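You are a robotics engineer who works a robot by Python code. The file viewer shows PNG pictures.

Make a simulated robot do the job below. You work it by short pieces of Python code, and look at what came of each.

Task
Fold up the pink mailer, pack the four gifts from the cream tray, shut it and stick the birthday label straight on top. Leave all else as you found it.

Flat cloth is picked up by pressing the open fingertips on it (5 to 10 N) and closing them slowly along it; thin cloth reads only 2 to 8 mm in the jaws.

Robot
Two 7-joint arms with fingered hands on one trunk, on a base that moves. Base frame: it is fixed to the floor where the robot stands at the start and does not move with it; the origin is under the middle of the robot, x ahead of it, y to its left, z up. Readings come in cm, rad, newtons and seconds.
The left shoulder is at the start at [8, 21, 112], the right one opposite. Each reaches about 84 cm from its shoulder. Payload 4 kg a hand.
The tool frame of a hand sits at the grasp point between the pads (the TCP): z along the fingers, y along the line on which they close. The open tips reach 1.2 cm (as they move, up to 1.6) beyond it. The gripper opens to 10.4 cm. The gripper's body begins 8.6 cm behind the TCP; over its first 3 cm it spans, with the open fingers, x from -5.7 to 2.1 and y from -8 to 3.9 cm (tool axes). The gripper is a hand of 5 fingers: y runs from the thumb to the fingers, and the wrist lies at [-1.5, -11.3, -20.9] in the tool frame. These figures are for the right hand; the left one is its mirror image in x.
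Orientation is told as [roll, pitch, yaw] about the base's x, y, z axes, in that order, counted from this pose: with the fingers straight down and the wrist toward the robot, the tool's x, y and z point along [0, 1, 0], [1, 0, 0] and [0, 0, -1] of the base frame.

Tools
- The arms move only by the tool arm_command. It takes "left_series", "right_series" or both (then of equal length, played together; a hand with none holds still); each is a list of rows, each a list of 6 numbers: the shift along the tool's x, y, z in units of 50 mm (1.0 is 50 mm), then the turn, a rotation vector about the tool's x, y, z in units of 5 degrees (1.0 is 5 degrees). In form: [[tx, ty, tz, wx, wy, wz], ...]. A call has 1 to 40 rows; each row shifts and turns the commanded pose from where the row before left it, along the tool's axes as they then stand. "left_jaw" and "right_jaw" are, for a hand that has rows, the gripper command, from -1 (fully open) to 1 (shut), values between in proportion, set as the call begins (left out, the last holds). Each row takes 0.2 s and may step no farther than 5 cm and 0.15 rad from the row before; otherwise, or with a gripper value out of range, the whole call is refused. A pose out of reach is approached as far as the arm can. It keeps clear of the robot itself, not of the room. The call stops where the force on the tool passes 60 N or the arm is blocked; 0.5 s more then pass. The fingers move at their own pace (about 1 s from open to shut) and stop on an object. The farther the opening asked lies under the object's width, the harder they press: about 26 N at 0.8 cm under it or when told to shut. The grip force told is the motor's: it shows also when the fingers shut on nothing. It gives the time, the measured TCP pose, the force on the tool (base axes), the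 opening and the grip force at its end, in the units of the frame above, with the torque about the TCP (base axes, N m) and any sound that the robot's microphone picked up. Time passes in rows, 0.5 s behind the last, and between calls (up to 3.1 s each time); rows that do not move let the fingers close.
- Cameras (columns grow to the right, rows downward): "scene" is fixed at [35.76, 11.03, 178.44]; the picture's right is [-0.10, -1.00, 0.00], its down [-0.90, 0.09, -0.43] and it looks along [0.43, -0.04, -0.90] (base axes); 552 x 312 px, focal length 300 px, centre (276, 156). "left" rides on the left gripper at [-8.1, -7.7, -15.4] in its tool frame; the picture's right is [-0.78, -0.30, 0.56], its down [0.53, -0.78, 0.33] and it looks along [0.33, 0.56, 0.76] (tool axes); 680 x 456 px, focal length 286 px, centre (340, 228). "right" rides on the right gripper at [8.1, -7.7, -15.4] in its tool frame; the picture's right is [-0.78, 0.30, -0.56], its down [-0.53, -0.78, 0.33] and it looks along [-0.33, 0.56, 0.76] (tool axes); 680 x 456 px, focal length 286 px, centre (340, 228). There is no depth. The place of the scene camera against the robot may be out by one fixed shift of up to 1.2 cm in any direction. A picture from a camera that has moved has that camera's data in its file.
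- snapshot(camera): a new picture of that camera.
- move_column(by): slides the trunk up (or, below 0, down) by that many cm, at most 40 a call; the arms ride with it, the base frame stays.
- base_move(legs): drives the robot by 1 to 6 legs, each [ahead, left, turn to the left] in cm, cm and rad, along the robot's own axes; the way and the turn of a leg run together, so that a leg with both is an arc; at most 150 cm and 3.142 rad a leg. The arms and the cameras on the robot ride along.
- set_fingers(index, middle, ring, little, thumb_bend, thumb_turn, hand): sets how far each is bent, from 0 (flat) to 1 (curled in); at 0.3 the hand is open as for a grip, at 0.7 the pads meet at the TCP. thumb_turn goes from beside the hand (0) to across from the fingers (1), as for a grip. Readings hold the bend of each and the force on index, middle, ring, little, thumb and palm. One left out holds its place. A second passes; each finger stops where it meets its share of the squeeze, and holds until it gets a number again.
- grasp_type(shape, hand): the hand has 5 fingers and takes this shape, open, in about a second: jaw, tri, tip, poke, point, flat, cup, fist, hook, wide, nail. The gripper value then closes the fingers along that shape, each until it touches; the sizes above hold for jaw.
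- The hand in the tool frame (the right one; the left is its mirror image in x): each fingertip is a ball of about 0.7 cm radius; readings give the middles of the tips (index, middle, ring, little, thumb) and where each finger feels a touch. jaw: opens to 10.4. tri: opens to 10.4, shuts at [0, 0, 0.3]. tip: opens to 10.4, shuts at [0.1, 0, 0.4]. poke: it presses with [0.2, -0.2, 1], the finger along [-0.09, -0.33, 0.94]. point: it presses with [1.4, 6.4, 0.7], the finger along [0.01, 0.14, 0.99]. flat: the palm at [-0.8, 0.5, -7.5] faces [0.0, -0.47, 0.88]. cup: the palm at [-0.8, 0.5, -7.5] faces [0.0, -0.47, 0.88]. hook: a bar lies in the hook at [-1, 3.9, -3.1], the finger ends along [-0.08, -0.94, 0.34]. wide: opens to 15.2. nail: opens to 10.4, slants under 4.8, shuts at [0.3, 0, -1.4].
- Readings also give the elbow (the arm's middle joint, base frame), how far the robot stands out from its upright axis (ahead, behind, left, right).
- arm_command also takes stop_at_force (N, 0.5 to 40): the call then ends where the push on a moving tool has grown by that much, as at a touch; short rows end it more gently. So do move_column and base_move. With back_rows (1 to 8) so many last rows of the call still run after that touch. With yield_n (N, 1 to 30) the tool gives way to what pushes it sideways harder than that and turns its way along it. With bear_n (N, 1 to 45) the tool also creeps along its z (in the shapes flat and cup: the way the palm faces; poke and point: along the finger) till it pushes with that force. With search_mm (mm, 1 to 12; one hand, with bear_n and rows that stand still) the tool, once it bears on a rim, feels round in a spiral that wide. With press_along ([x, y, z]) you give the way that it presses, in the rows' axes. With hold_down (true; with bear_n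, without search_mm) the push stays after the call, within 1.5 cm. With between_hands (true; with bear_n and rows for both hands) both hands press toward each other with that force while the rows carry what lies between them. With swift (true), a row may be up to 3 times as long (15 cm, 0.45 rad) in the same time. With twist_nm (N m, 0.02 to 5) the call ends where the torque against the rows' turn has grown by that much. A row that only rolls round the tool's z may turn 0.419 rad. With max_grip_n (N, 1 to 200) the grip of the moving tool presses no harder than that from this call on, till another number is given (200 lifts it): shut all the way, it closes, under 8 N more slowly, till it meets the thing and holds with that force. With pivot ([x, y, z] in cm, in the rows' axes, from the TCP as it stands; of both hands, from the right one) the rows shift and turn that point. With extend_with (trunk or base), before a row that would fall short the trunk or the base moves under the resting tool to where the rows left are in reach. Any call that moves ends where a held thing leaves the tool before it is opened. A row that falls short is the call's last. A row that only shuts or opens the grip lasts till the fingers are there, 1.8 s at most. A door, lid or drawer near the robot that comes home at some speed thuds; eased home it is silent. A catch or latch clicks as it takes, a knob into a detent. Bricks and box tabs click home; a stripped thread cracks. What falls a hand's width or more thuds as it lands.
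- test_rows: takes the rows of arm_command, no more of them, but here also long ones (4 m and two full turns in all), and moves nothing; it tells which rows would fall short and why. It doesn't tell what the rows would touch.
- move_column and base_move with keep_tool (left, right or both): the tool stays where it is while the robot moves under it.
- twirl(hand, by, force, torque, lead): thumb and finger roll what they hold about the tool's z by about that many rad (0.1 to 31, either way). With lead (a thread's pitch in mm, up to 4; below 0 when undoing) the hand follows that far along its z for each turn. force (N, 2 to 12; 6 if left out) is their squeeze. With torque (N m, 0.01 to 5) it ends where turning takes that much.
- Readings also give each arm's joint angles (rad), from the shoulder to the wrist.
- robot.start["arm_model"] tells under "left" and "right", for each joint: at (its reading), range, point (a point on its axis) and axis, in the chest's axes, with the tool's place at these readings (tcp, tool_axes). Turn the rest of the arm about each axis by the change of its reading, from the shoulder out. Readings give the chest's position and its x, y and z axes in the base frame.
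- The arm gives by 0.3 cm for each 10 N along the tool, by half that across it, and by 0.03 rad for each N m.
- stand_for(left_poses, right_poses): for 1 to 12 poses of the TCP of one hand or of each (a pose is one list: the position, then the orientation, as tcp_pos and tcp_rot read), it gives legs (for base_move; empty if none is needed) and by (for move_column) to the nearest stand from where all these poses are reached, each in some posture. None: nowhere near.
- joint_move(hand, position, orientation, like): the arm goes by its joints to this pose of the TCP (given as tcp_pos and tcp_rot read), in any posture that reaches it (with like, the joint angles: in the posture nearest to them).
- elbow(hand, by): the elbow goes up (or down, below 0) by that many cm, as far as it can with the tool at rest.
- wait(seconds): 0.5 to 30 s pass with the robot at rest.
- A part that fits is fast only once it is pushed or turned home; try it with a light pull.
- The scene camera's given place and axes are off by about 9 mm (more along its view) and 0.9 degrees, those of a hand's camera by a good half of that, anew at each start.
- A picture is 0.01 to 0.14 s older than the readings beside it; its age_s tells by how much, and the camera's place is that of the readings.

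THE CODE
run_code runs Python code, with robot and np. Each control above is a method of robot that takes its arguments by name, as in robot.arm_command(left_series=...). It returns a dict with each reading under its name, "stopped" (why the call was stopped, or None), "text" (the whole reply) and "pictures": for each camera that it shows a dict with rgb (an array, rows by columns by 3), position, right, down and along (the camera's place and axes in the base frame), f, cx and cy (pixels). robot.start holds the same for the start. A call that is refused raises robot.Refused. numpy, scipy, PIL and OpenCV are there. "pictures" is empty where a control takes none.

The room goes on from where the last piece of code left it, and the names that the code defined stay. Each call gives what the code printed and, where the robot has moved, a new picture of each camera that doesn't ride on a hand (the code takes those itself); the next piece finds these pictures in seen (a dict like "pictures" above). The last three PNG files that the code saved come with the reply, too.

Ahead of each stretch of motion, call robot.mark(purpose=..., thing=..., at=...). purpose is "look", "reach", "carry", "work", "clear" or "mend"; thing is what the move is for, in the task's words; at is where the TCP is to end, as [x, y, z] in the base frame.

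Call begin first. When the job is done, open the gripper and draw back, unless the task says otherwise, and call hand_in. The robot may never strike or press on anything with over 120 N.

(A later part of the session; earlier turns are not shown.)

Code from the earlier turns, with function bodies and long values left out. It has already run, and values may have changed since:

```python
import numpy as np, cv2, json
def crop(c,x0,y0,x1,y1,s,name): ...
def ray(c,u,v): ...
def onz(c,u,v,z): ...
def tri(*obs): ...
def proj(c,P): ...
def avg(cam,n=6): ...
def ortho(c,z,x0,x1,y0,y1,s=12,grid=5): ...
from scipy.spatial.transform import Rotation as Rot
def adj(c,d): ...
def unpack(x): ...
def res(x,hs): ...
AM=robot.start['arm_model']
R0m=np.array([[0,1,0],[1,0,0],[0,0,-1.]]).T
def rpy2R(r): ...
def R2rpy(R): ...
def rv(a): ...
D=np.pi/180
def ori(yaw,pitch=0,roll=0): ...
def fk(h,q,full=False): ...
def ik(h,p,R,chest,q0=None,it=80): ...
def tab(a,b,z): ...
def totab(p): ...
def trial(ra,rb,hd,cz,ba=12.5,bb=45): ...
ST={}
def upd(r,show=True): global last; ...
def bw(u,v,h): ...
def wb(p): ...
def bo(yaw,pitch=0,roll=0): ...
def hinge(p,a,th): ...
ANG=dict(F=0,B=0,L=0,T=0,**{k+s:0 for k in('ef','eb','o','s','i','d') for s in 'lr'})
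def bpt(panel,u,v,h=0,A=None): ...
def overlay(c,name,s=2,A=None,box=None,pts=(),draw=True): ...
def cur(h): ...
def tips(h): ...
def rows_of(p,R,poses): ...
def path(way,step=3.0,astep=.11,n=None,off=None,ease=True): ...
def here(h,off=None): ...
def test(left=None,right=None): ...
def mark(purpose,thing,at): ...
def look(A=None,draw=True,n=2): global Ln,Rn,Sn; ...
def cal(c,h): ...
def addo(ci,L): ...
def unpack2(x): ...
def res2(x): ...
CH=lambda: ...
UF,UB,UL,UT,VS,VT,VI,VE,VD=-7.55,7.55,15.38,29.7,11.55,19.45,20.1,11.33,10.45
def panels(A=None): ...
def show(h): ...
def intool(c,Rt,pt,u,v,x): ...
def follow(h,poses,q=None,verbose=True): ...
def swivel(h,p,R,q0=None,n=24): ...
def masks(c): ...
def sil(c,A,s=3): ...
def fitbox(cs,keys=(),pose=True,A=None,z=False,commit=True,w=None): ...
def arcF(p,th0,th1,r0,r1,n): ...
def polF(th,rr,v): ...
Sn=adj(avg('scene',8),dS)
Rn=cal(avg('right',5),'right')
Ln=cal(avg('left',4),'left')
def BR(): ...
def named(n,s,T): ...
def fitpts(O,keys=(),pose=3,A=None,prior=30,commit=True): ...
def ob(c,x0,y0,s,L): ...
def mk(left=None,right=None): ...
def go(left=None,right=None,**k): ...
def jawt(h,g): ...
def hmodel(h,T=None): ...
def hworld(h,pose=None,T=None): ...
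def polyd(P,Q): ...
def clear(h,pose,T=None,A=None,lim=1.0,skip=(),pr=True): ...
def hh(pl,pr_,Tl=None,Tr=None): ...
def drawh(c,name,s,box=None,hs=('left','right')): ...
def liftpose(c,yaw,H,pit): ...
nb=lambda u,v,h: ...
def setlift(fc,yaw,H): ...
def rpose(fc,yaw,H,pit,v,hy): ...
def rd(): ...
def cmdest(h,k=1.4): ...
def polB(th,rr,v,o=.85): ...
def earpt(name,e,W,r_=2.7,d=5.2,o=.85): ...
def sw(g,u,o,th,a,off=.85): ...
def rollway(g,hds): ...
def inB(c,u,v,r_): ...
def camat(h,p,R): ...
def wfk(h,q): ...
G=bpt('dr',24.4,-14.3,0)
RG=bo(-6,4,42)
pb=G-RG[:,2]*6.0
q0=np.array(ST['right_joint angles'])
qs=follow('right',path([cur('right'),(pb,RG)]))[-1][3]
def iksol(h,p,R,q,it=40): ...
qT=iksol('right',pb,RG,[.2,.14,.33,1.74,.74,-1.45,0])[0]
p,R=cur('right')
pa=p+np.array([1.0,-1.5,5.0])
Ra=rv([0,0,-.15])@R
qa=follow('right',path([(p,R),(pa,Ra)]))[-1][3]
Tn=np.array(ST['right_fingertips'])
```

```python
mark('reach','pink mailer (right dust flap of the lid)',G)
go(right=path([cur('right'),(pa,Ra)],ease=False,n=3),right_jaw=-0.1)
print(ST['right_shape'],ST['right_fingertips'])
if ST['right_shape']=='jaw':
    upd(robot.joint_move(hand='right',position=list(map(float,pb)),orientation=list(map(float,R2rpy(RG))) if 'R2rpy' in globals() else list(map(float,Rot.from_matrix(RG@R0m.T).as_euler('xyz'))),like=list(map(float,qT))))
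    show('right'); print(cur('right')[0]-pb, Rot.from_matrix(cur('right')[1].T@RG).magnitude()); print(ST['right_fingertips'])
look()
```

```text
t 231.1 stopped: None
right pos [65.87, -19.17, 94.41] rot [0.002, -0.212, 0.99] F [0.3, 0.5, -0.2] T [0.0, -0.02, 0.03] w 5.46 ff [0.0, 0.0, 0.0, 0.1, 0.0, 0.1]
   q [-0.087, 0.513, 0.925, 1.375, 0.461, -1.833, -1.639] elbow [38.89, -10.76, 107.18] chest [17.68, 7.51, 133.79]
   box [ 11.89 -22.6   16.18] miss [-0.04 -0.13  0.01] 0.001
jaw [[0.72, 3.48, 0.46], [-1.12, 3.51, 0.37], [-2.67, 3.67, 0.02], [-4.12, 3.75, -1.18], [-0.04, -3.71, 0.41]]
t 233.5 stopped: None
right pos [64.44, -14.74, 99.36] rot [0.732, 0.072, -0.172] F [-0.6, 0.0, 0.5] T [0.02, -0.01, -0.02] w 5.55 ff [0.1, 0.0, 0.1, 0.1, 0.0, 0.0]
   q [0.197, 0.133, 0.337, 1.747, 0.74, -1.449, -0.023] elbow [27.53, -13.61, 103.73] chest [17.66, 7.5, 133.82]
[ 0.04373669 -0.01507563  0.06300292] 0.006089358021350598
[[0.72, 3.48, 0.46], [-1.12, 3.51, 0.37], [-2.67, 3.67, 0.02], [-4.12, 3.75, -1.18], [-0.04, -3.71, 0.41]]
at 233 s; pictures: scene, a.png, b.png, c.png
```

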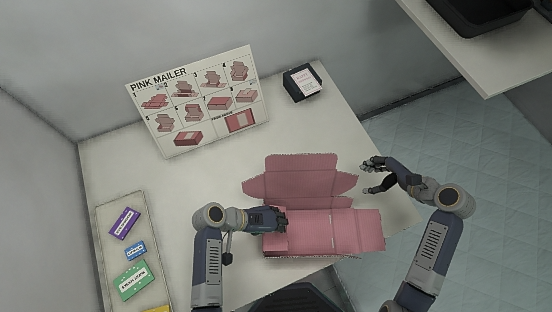

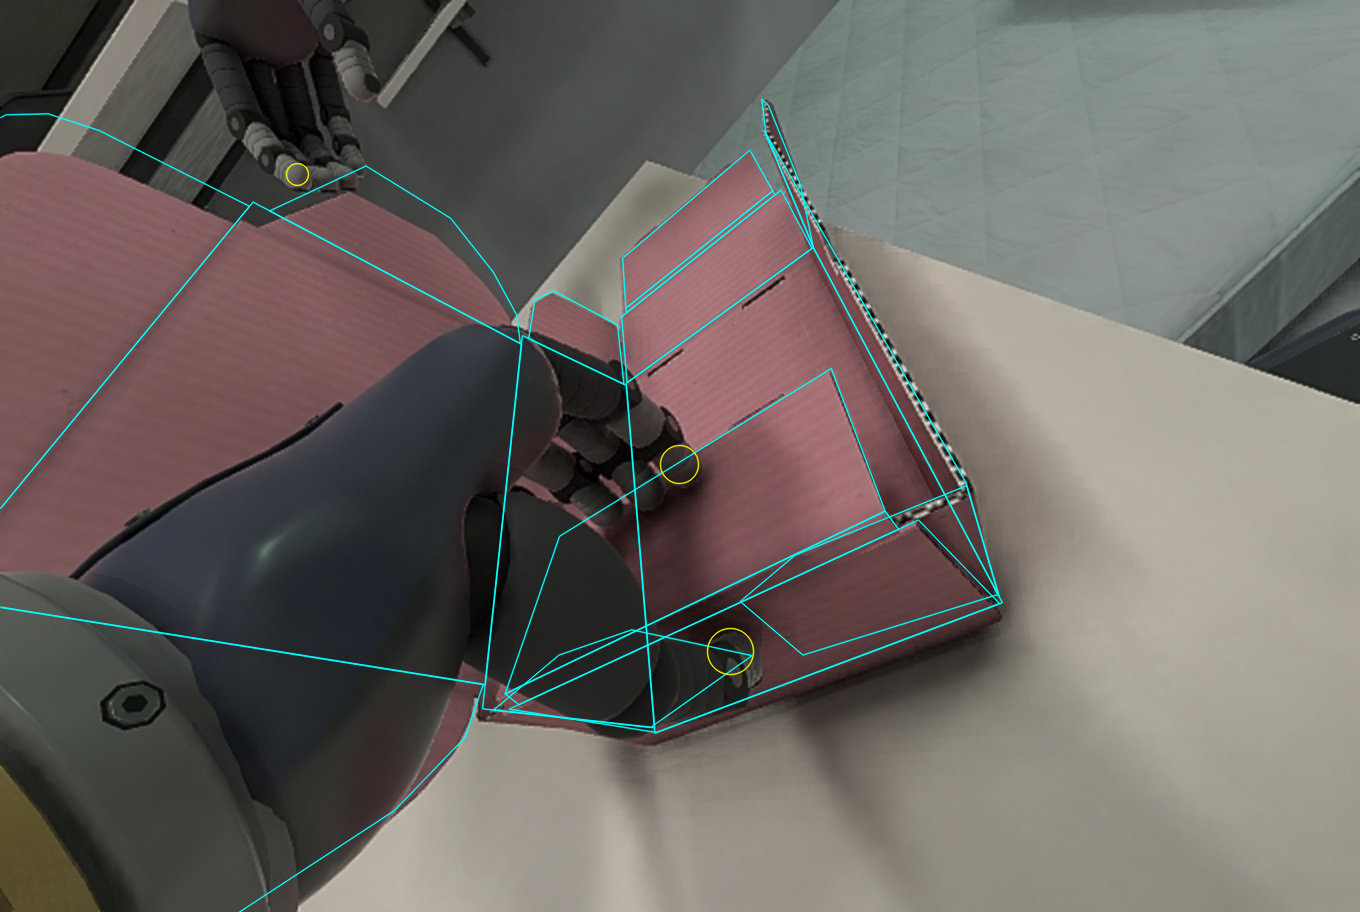

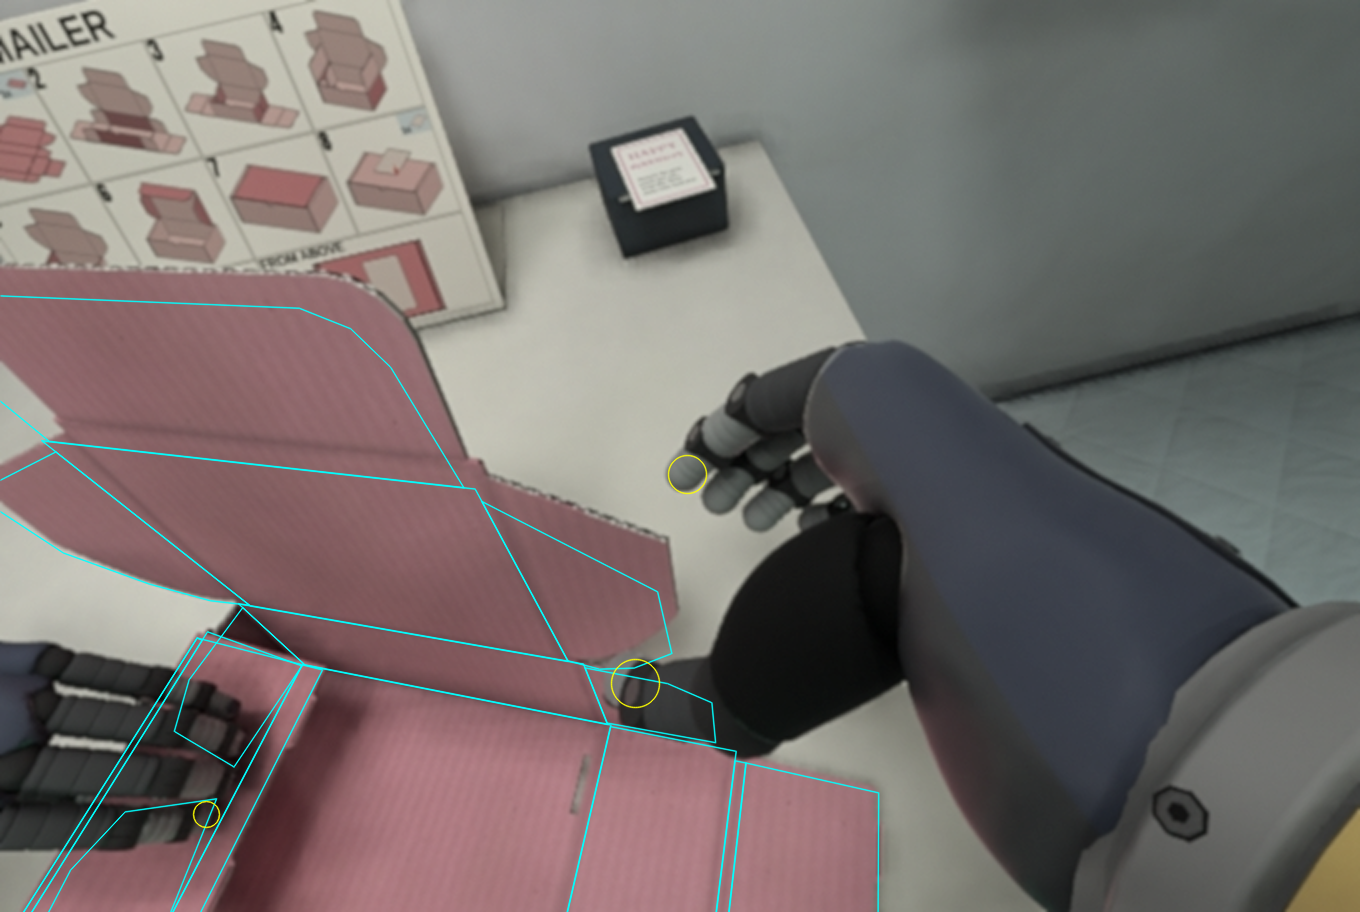

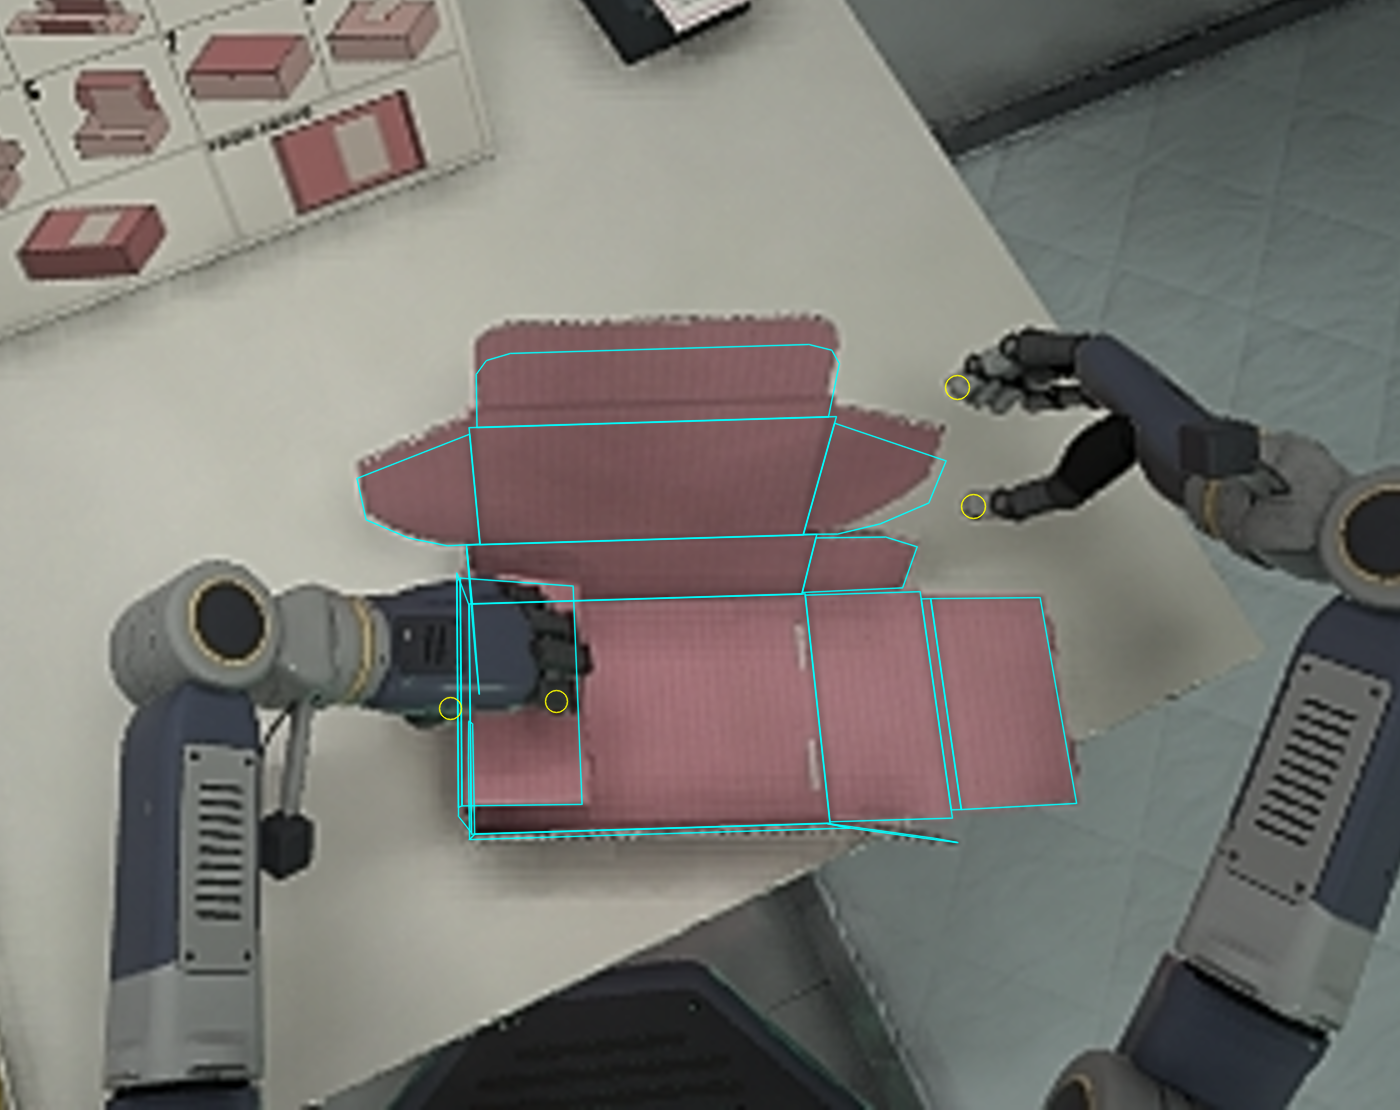

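```python
LAB1=Rn
O=ob(Rn,0,0,2,[('dA',-1,668,538),('dB',-1,678,610),('tuck',-1,483,461)])+ob(Ln,0,0,2,[('dA',-1,352,190),('dB',-1,437,235),('tuck',-1,240,217)])+ob(Sn,170,90,5,[('dA',-1,944,428),('dA',1,360,465)])
fitpts(O,('L','dr','dl'),pose=0)
G=bpt('dr',24.4,-14.3,0); print(wb(G))
RG=bo(-5,7,42)
ps=path([cur('right'),(G,RG)],step=2.2)
for x in ps: clear('right',x,jawt('right',-.1),lim=1.5)
mark('reach','pink mailer (right dust flap of the lid)',G)
go(right=ps,right_jaw=0.3,stop_at_force=8)
if not last['stopped']:
    go(right=[cur('right')],right_jaw=1,max_grip_n=24)
    print(ST['right_fingertips'])
show('left')
```

```text
rms cm 0.28 c [55.39  4.12 78.23] yaw -0.062 tilt deg [0. 0.] {'L': '-0+-1', 'dr': '-1+-2', 'dl': '10+-3'}
  worst [('tuck', -1, np.float64(0.69)), ('tuck', -1, np.float64(0.44)), ('dA', -1, np.float64(0.37)), ('dB', -1, np.float64(0.35))]
[ 11.62361604 -14.29949297  16.34992133]
right []
right [('dr', 'mtip', np.float64(1.3))]
right []
right []
right []
t 237.1 stopped: None
right pos [66.11, -10.81, 94.45] rot [0.73, 0.119, -0.149] F [-0.1, -0.2, -0.3] T [0.02, -0.01, 0.01] w 3.62 ff [0.0, 0.1, 0.1, 0.1, 0.0, 0.0]
   q [0.113, 0.12, 0.272, 1.609, 0.7, -1.288, 0.002] elbow [27.04, -12.96, 103.9] chest [17.69, 7.52, 133.82]
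   box [ 11.62 -14.24  16.22] miss [-0.    0.06 -0.13] 0.004
t 239.0 stopped: None
right pos [66.1, -10.81, 94.49] rot [0.73, 0.119, -0.147] F [1.1, 0.4, 0.0] T [-0.03, -0.01, 0.04] w 0.0 ff [8.6, 3.3, 2.6, 0.0, 14.6, 0.0]
   q [0.113, 0.12, 0.272, 1.611, 0.7, -1.29, 0.0] elbow [27.04, -12.96, 103.9] chest [17.68, 7.53, 133.82]
   touch [[0.56, -0.08, 0.28], [-1.14, -0.19, 0.21], [-2.65, -0.28, 0.04], None, [-0.05, -0.41, 0.3]]
   box [ 11.61 -14.24  16.26] miss [-0.01  0.    0.04] 0.002
[[0.55, 0.41, 0.42], [-1.12, 0.25, 0.31], [-2.77, 0.12, 0.12], [-4.34, 0.26, -1.12], [0.04, -0.97, 0.15]]
left pos [55.31, 13.47, 85.6] rot [0.021, -0.197, -1.547] F [-0.5, 0.6, 2.4] T [-0.07, -0.03, -0.04] w 5.17 ff [0.0, 3.4, 0.1, 0.0, 1.5, 0.0]
   q [0.101, 0.077, -0.106, 1.436, 0.852, -1.491, -1.607] elbow [25.9, 28.86, 103.92] chest [17.68, 7.53, 133.82]
   touch [None, [1.41, 3.22, 1.21], None, None, [0.01, -2.88, 0.39]]
at 239 s; pictures: scene
```

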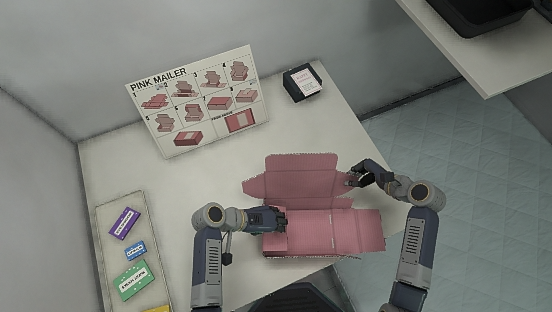

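```python
pl,Rl=cur('left'); th=np.array(ST['left_fingertips'][4]); print('thumb',wb(pl+Rl@th).round(2),'mid',wb(tips('left')[1]).round(2))
RL1=bo(-88,-21,0)
tT=bw(-0.5,12.4,6.4)
psl=path([here('left',th),(tT,RL1)],off=th,n=3,ease=False)
print('end mid',wb(psl[-1][0]+psl[-1][1]@np.array(ST['left_fingertips'][1])).round(2),'TCP',wb(psl[-1][0]).round(2))
def swingB(pose,ang,n):
    p,R=pose;o=bw(UB,0,0);ax=BR()@np.array([0,-1.,0]);out=[]
    for t in np.arange(1,n+1)/n:
        t=.5*t+.5*(3*t*t-2*t**3);Q=rv(ax*ang*D*t);out.append((o+Q@(p-o),Q@R))
    return out
psr=swingB(cur('right'),19,6); print(wb(psr[-1][0]).round(2))
follow('left',psl);follow('right',psr)
print(clear('left',psl[-1],np.array(ST['left_fingertips']),A=dict(B=91,L=6,dl=10),lim=2.5,pr=False))
```

```text
thumb [-0.95 12.62  6.45] mid [0.68 6.15 7.66]
end mid [0.79 6.15 8.69] TCP [-0.38  9.3   7.87]
[  6.09 -14.24  16.69]
left min margin 0.42 joint 6 at row 2; maxerr 0.0 end q [ 0.15  0.14 -0.06  1.28  1.01 -1.59 -1.75] elbow [ 28.  29. 104.] elbow zmin 104 bmax 71
right min margin 0.75 joint 6 at row 0; maxerr 0.0 end q [ 0.13 -0.23  0.29  1.77  1.09 -0.99 -0.43] elbow [ 17. -12. 105.] elbow zmin 104 bmax 35
[('L', 'lf', np.float64(1.2)), ('efl', 'ttip', np.float64(0.8)), ('ebl', 'ttip', np.float64(1.3)), ('ol', 'ttip', np.float64(-0.2)), ('sl', 'thumb', np.float64(0.5)), ('il', 'thumb', np.float64(1.0)), ('dl', 'palm', np.float64(-0.5))]
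at 239 s; pictures: none, as the robot has not moved
```

```python
RL1=bo(-87,-22,13)
tT=bw(-0.95,12.45,6.4)
psl=path([here('left',th),(tT,RL1)],off=th,n=4,ease=False)
Tl=np.array(ST['left_fingertips'])
print('end tips',[wb(psl[-1][0]+psl[-1][1]@t).round(2) for t in Tl])
o=follow('left',psl); assert min(x[0] for x in o)>.15
print(clear('left',psl[-1],Tl,A=dict(B=91,L=6,dl=10),lim=2.5,pr=False))
mark('mend','pink mailer (ease off the jammed left inner wall)',psl[-1][0])
go(left=psl,left_jaw=-0.03,stop_at_force=10)
mark('mend','pink mailer (stand the back wall upright)',psr[-1][0])
p,R=cur('right'); dn=R.T@(BR()@np.array([-np.cos(76*D),0,-np.sin(76*D)]))
go(right=psr,bear_n=4,press_along=[float(x) for x in dn],stop_at_force=None) if False else go(right=psr,bear_n=4,press_along=[float(x) for x in dn])
show('left')
ANG.update(B=90,L=4,il=70,ol=89)
look()
```

```text
end tips [array([-1.12,  6.13,  8.69]), array([0.44, 6.36, 9.02]), array([1.85, 6.52, 9.74]), array([ 3.24,  7.11, 11.21]), array([-0.95, 12.45,  6.4 ])]
left min margin 0.53 joint 6 at row 0; maxerr 0.0 end q [ 0.17 -0.04 -0.04  1.44  1.06 -1.43 -1.92] elbow [ 22.  28. 104.] elbow zmin 104 bmax 71
[('efl', 'ttip', np.float64(0.6)), ('ebl', 'ttip', np.float64(1.6)), ('ol', 'ttip', np.float64(-0.1)), ('sl', 'thumb', np.float64(0.5)), ('il', 'itip', np.float64(1.0))]
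t 240.4 stopped: None
left pos [55.16, 13.39, 86.05] rot [0.224, -0.376, -1.574] F [-0.9, 1.7, 1.2] T [-0.02, 0.01, 0.01] w 5.38 ff [0.8, 0.0, 0.0, 0.0, 1.2, 0.1]
   q [0.162, -0.045, -0.045, 1.459, 1.056, -1.415, -1.906] elbow [22.11, 27.96, 104.1] chest [17.67, 7.52, 133.82]
   touch [[-0.9, 3.39, 1.09], None, None, None, [-0.01, -2.79, 0.47]]
   box [-0.8   9.24  7.82] miss [ 0.03 -0.14 -0.1 ] 0.01
t 242.2 stopped: None
right pos [60.62, -10.49, 94.83] rot [0.764, -0.214, -0.145] F [1.1, -1.1, 3.8] T [0.03, -0.06, 0.02] w 0.0 ff [14.6, 5.5, 2.8, 0.0, 20.9, 0.0]
   q [0.14, -0.23, 0.286, 1.766, 1.112, -0.997, -0.442] elbow [16.94, -11.49, 105.04] chest [17.56, 7.58, 133.73]
   touch [[0.54, 0.06, 0.4], [-0.9, -0.24, 0.34], [-2.7, -0.47, 0.02], None, [0.04, -0.38, 0.18]]
   box [  6.12 -14.26  16.6 ] miss [ 0.02 -0.02 -0.09] 0.008
left pos [55.15, 13.43, 86.02] rot [0.221, -0.374, -1.573] F [-0.8, 1.0, 1.0] T [-0.03, 0.02, 0.01] w 5.31 ff [0.8, 0.0, 0.0, 0.0, 1.2, 0.1]
   q [0.162, -0.044, -0.045, 1.456, 1.054, -1.417, -1.906] elbow [22.11, 27.96, 104.1] chest [17.56, 7.58, 133.73]
   touch [[-1.03, 3.4, 1.14], None, None, None, [-0.05, -2.8, 0.49]]
at 242 s; pictures: scene, a.png, b.png, c.png
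```

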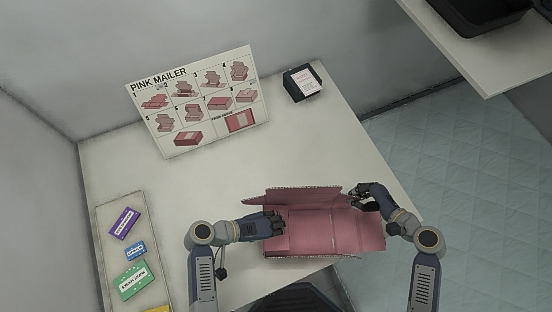

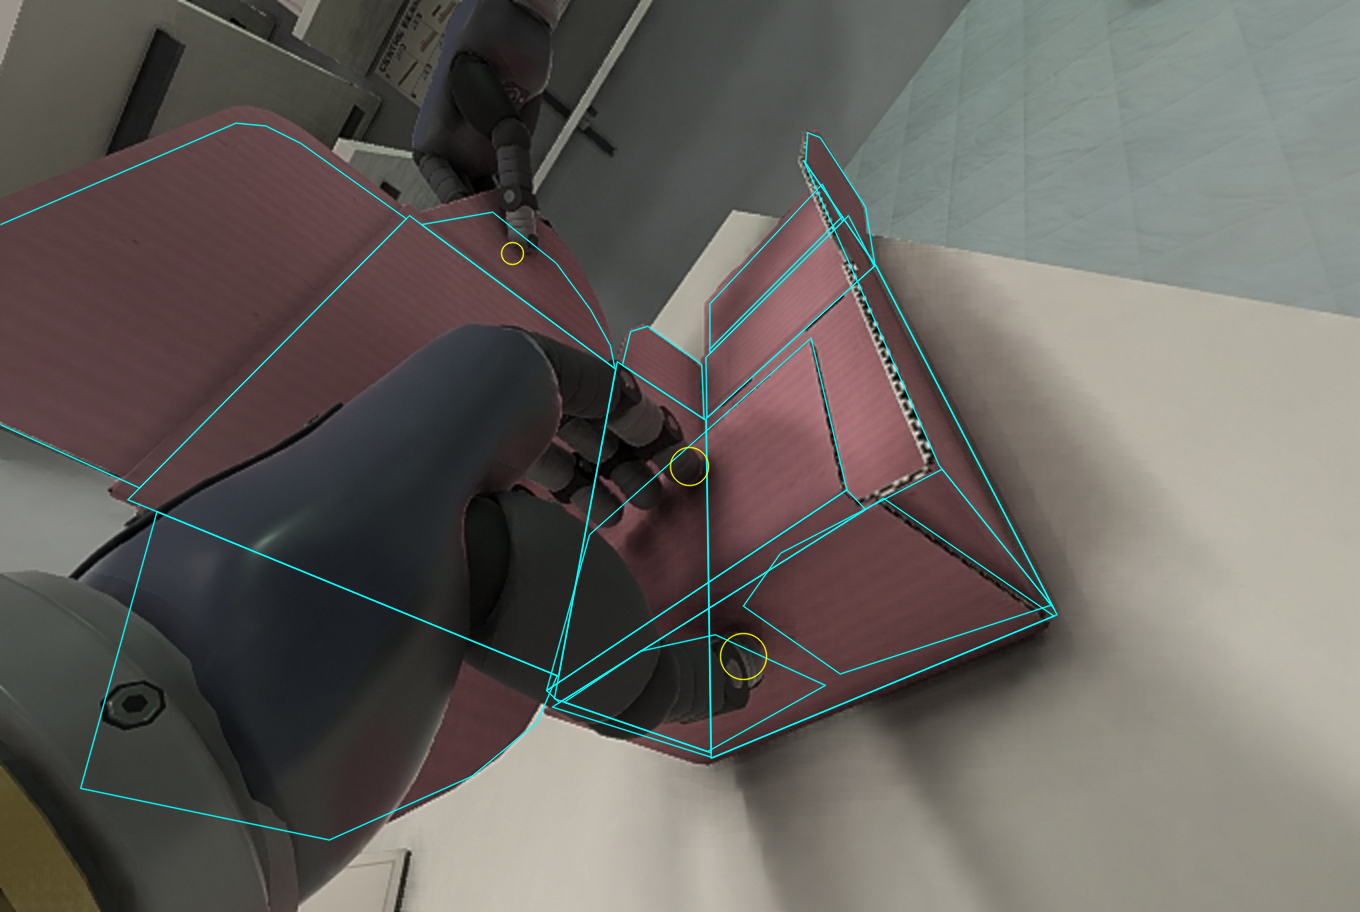

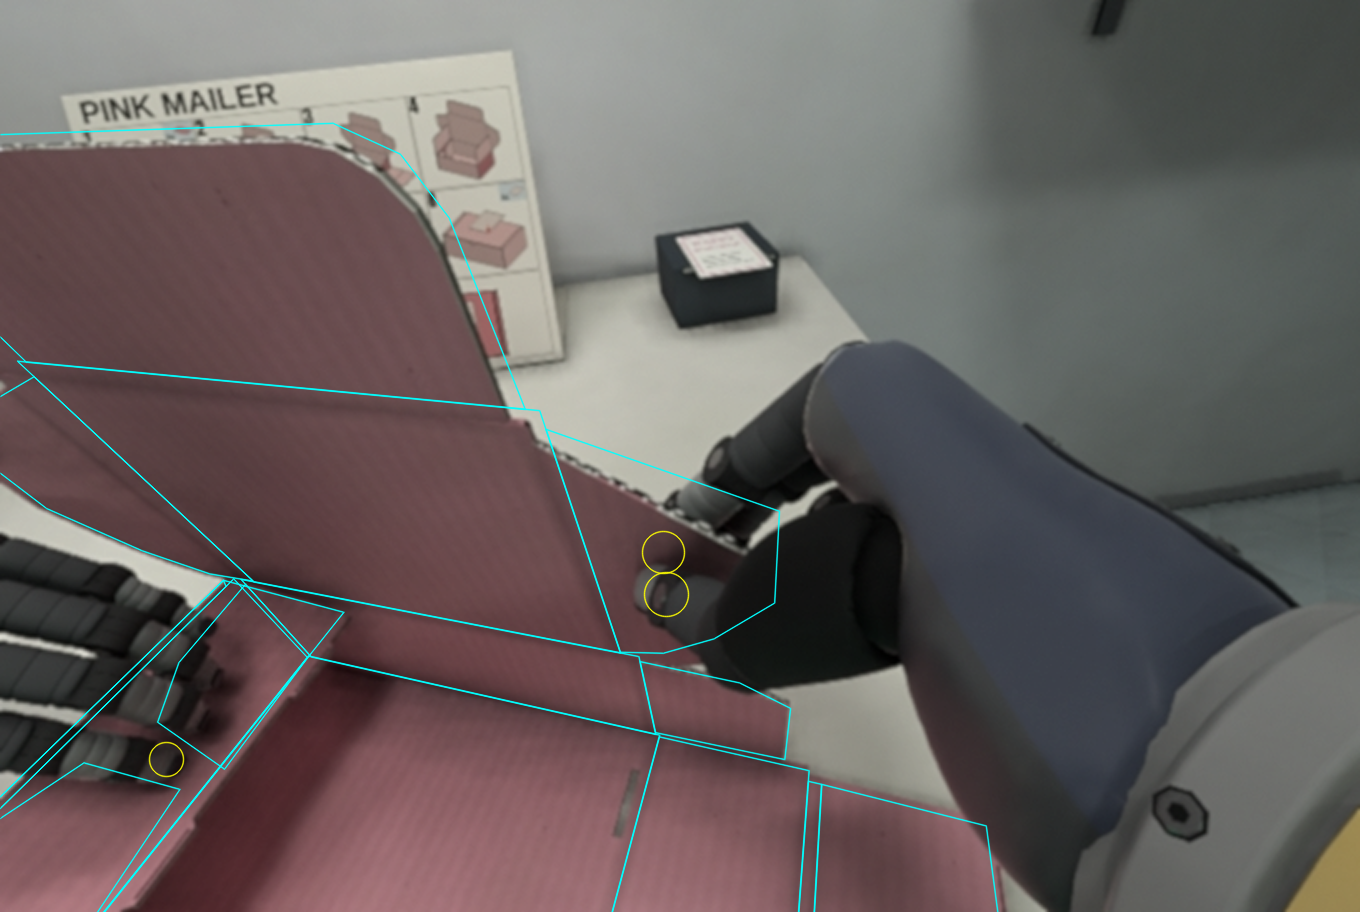

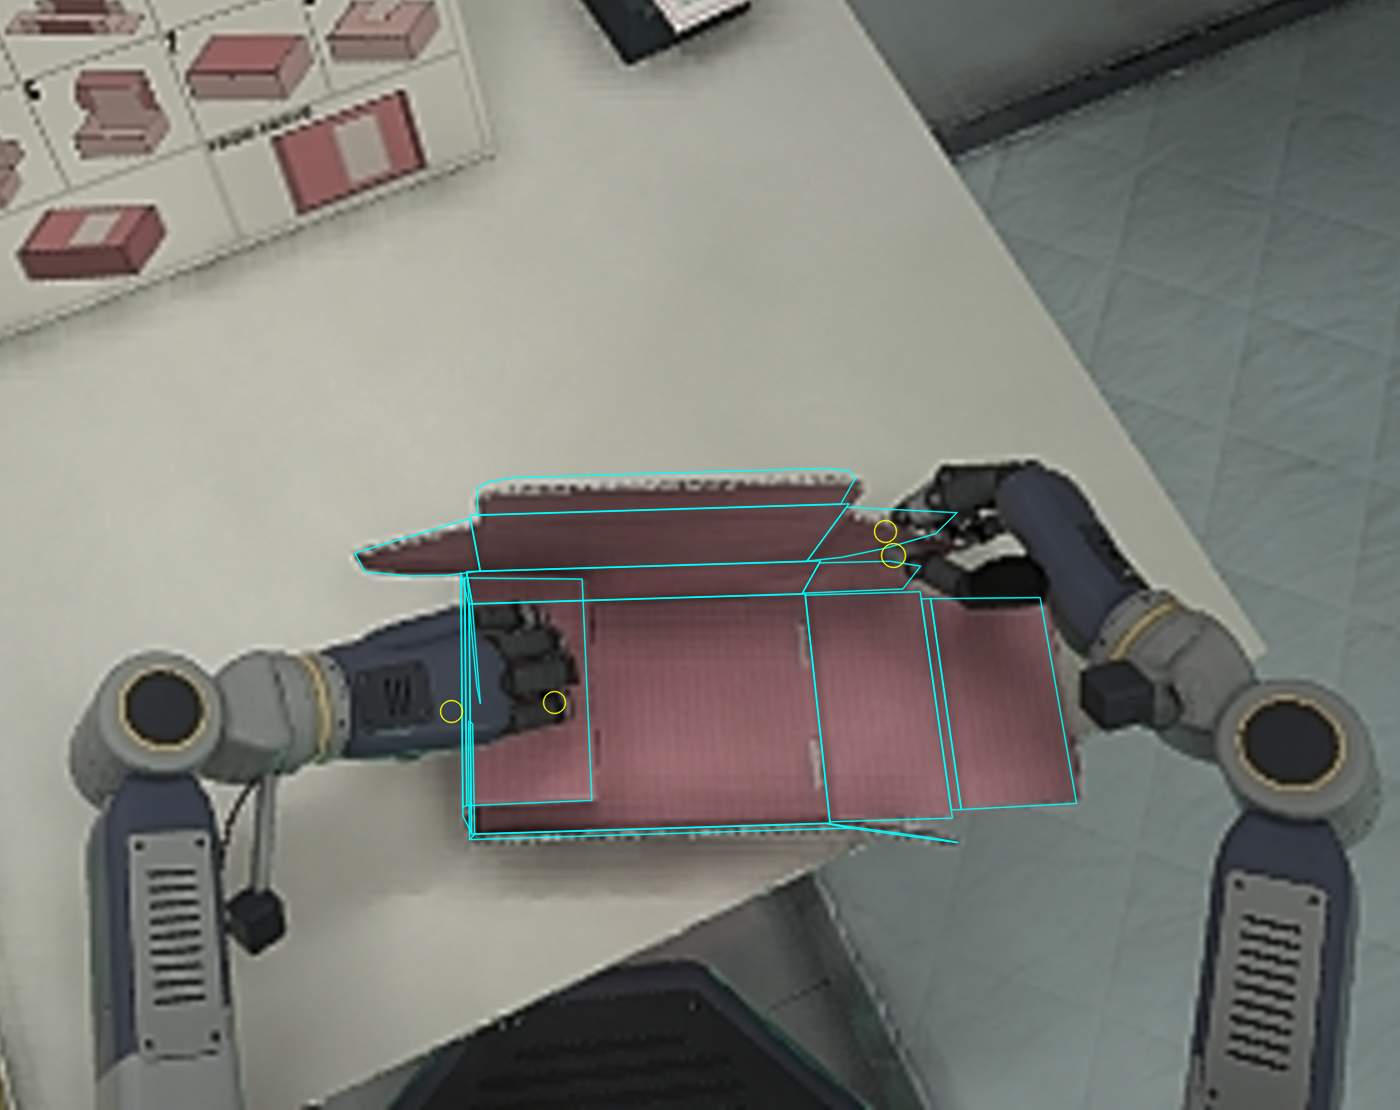

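```python
LAB2=Rn
Tl=np.array(ST['left_fingertips']); th=Tl[4]
RL2=bo(-90,-5,10)
psl=path([here('left',th),(bw(-0.95,12.45,5.6),bo(-88.5,-10,12)),(bw(-0.95,12.45,3.9),RL2)],off=th,step=1.0,astep=.06)
print(len(psl),'end tips',[wb(psl[-1][0]+psl[-1][1]@t).round(2) for t in Tl])
o=follow('left',psl); assert min(x[0] for x in o)>.15
print(clear('left',psl[-1],Tl,A=dict(sl=60,il=72),lim=2.0,pr=False))
mark('work','pink mailer (fold the left inner wall down)',psl[-1][0])
go(left=psl,left_jaw=-0.03,stop_at_force=9)
show('right')
ANG.update(sl=55,il=75)
look()
```

```text
8 end tips [array([-1.42,  5.65,  4.25]), array([0.07, 5.72, 4.8 ]), array([1.61, 5.56, 5.26]), array([3.09, 5.64, 6.75]), array([-0.95, 12.45,  3.9 ])]
left min margin 0.60 joint 6 at row 0; maxerr 0.0 end q [ 0.06  0.01 -0.14  1.45  0.75 -1.34 -1.74] elbow [ 24.  29. 104.] elbow zmin 104 bmax 72
[('efl', 'ttip', np.float64(0.5)), ('ebl', 'ttip', np.float64(1.6)), ('ol', 'ttip', np.float64(0.1)), ('sl', 'thumb', np.float64(0.5)), ('il', 'itip', np.float64(-0.1))]
t 244.6 stopped: None
left pos [55.23, 13.11, 82.76] rot [0.183, -0.092, -1.636] F [-0.6, -1.0, 3.9] T [-0.09, 0.05, -0.01] w 5.44 ff [3.7, 0.0, 0.1, 0.1, 0.4, 0.0]
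   q [0.065, 0.003, -0.138, 1.459, 0.761, -1.339, -1.751] elbow [23.73, 28.56, 103.69] chest [17.51, 7.55, 133.74]
   touch [[-0.78, 3.1, 0.84], None, None, None, [0.0, -2.77, 0.41]]
   box [-0.72  8.96  4.53] miss [ 0.24 -0.03  0.  ] 0.01
right pos [60.59, -10.49, 94.85] rot [0.766, -0.215, -0.142] F [2.4, -0.9, 4.9] T [0.0, -0.06, 0.04] w 0.0 ff [14.9, 6.0, 3.4, 0.1, 21.9, 0.0]
   q [0.14, -0.23, 0.286, 1.766, 1.114, -0.998, -0.442] elbow [16.94, -11.49, 105.04] chest [17.51, 7.55, 133.74]
   touch [[0.65, 0.01, 0.46], [-0.93, -0.22, 0.28], [-2.68, -0.49, -0.06], None, [0.02, -0.46, 0.36]]
at 245 s; pictures: scene, a.png, b.png, c.png
```

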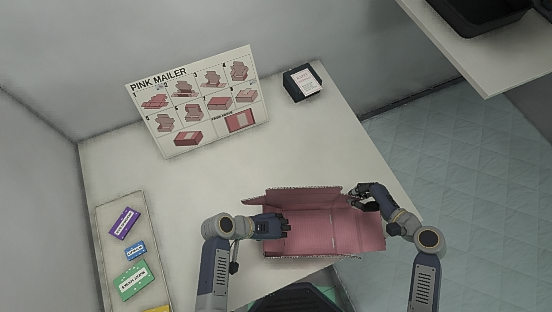

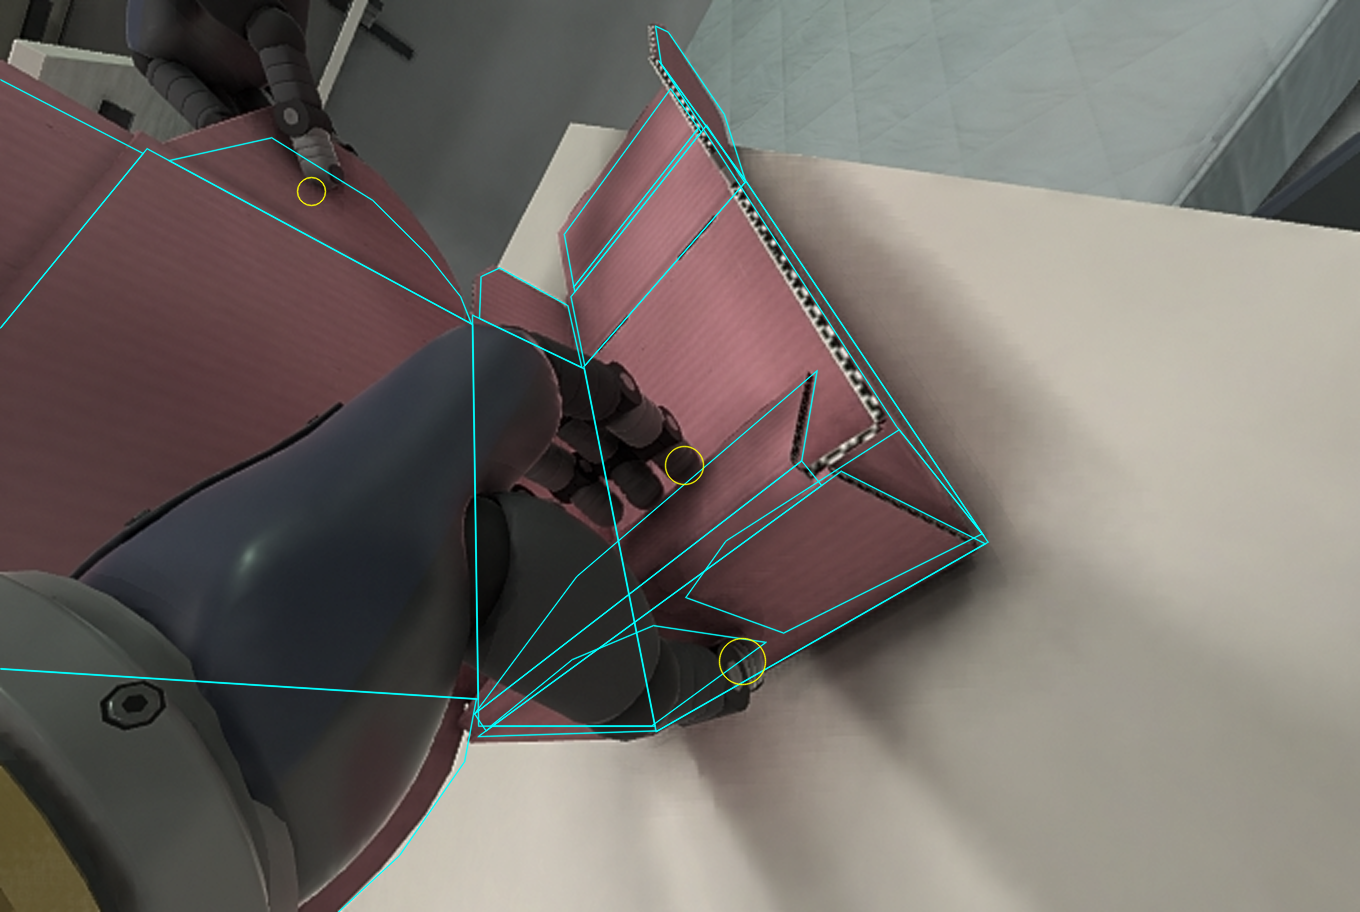

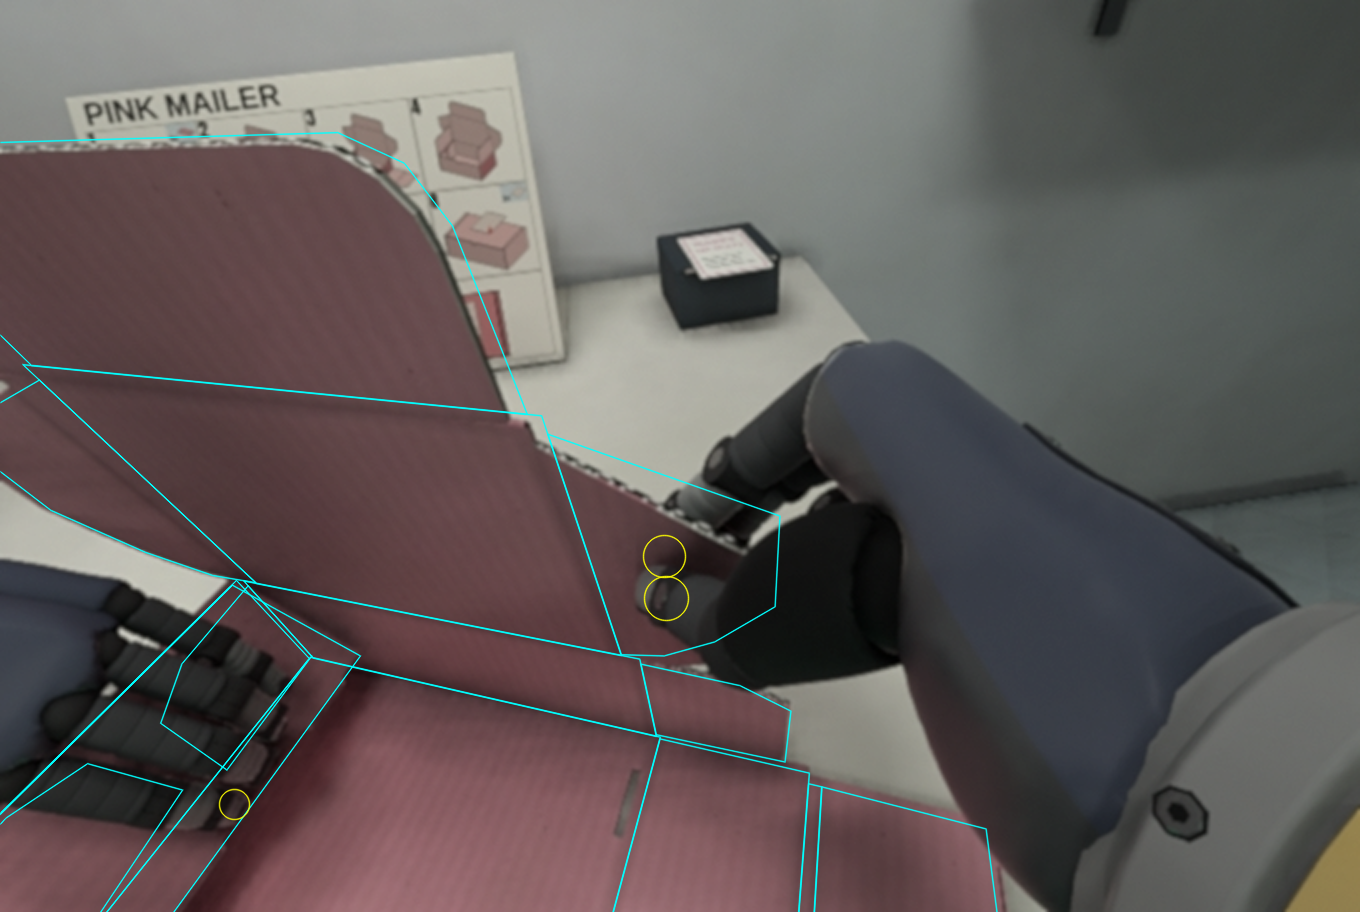

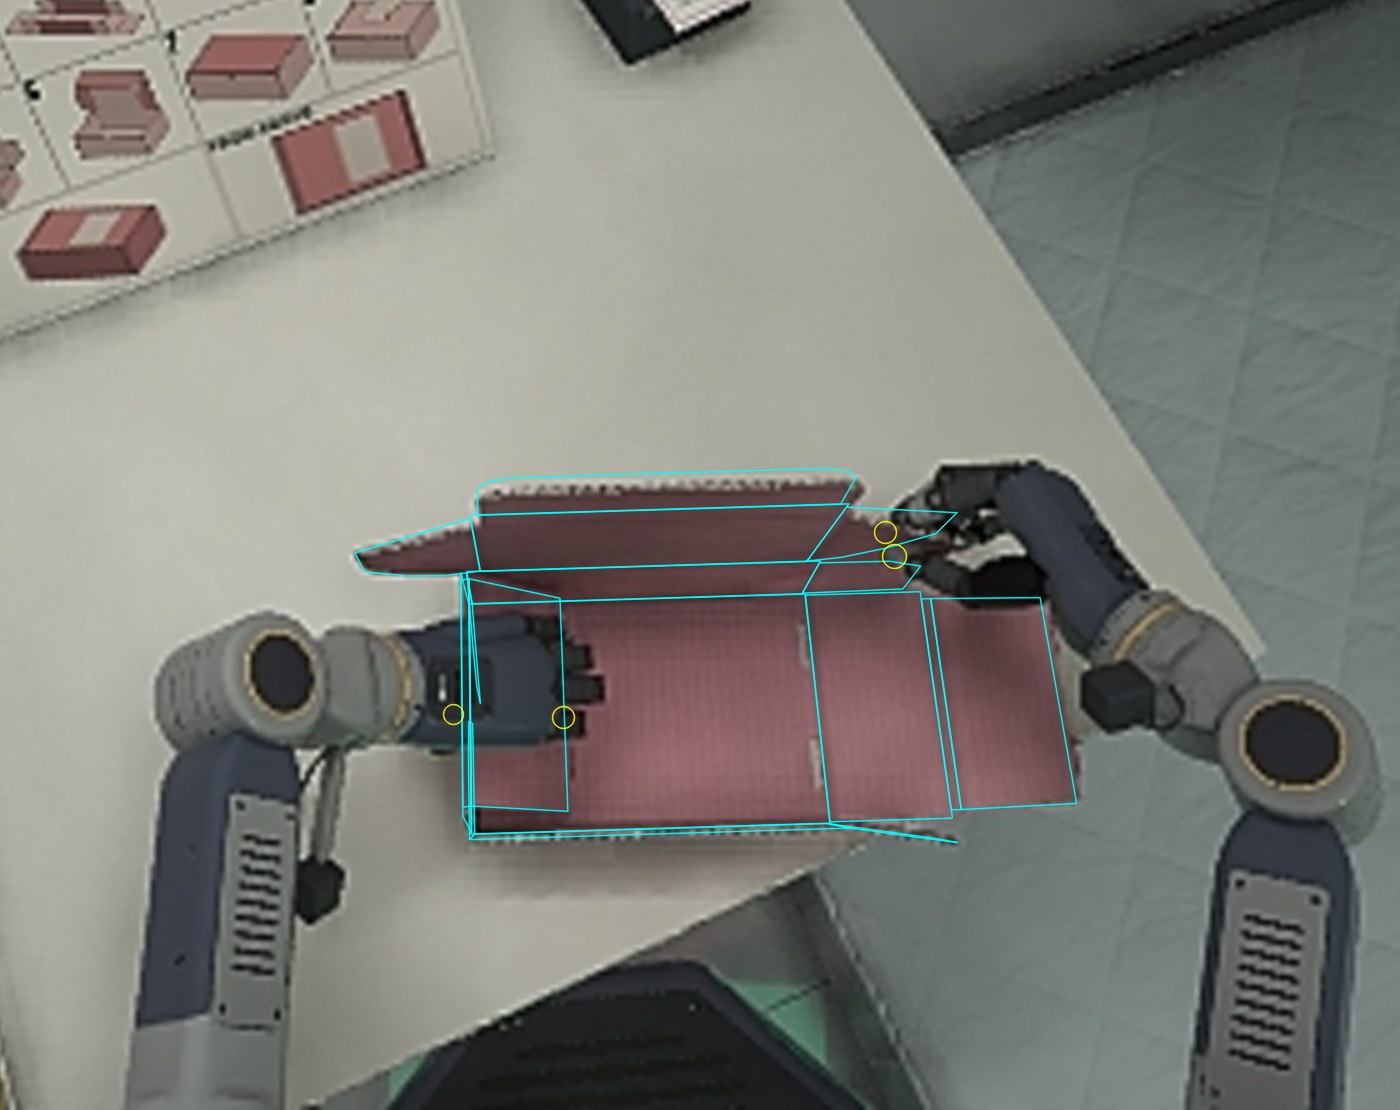

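```python
RL3=bo(-92,-2,6)
tgt=bw(-0.9,10.95,3.5)
psl=path([cur('left'),(tgt,RL3)],n=7,ease=False); psl+= [psl[-1]]*2
mark('work','pink mailer (press the left inner wall against the ears)',tgt)
r=go(left=psl,left_jaw=1,max_grip_n=22)
print([ (k,v) for k,v in r.items() if 'sound' in k or 'hear' in k]); print(r['text'][-600:])
show('right')
ANG.update(sl=88,il=88,ol=90,F=86)
look()
```

```text
t 246.9 stopped: stopped in row 9 (left hand): the held thing left the tool; the commanded pose is now the measured one
left pos [55.19, 14.66, 82.61] rot [0.116, -0.068, -1.673] F [-1.2, -2.1, 3.8] T [-0.13, 0.01, -0.04] w 5.06 ff [2.7, 2.7, 0.1, 0.0, 2.2, 0.0]
   q [0.077, 0.063, -0.126, 1.412, 0.733, -1.438, -1.745] elbow [25.35, 28.68, 103.79] chest [17.54, 7.55, 133.71]
   touch [[-0.61, 3.12, 0.83], [0.74, 3.36, 1.1], None, None, [0.0, -2.3, 0.31]]
   box [-0.85 10.51  4.38] miss [ 0.02 -0.45  0.88] 0.035
[]
 -0.45, -0.03], -, [-0.04, -0.36, 0.32]]
right_joint angles: [0.138, -0.23, 0.283, 1.772, 1.112, -1.002, -0.435]
right_elbow: [16.94, -11.49, 105.04]
left joints allow a turn about the tool's z of: [2.967, -1.571]
trunk travel left (down, up): [-71.3, 12.7]
robot x, y, heading: [17.35, 7.77, -0.001]
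stands out: [46.7, 27.0, 27.9, 37.2]
chest position: [17.54, 7.55, 133.71]
chest axes: [[1.0, -0.0012, -0.0011], [0.0012, 1.0, 0.0002], [0.0011, -0.0003, 1.0]]
stops so far: 1, the hardest at 61 N
stopped in row 9 (left hand): the held thing left the tool; the commanded pose is now the measured one
right pos [60.52, -10.17, 94.94] rot [0.769, -0.213, -0.137] F [0.1, 0.4, 2.4] T [-0.04, 0.01, 0.06] w 0.0 ff [15.0, 5.1, 2.8, 0.0, 22.8, 0.1]
   q [0.138, -0.23, 0.283, 1.772, 1.112, -1.002, -0.435] elbow [16.94, -11.49, 105.04] chest [17.54, 7.55, 133.71]
   touch [[0.61, 0.08, 0.35], [-0.89, -0.17, 0.26], [-2.68, -0.45, -0.03], None, [-0.04, -0.36, 0.32]]
at 247 s; pictures: scene, a.png, b.png, c.png
```

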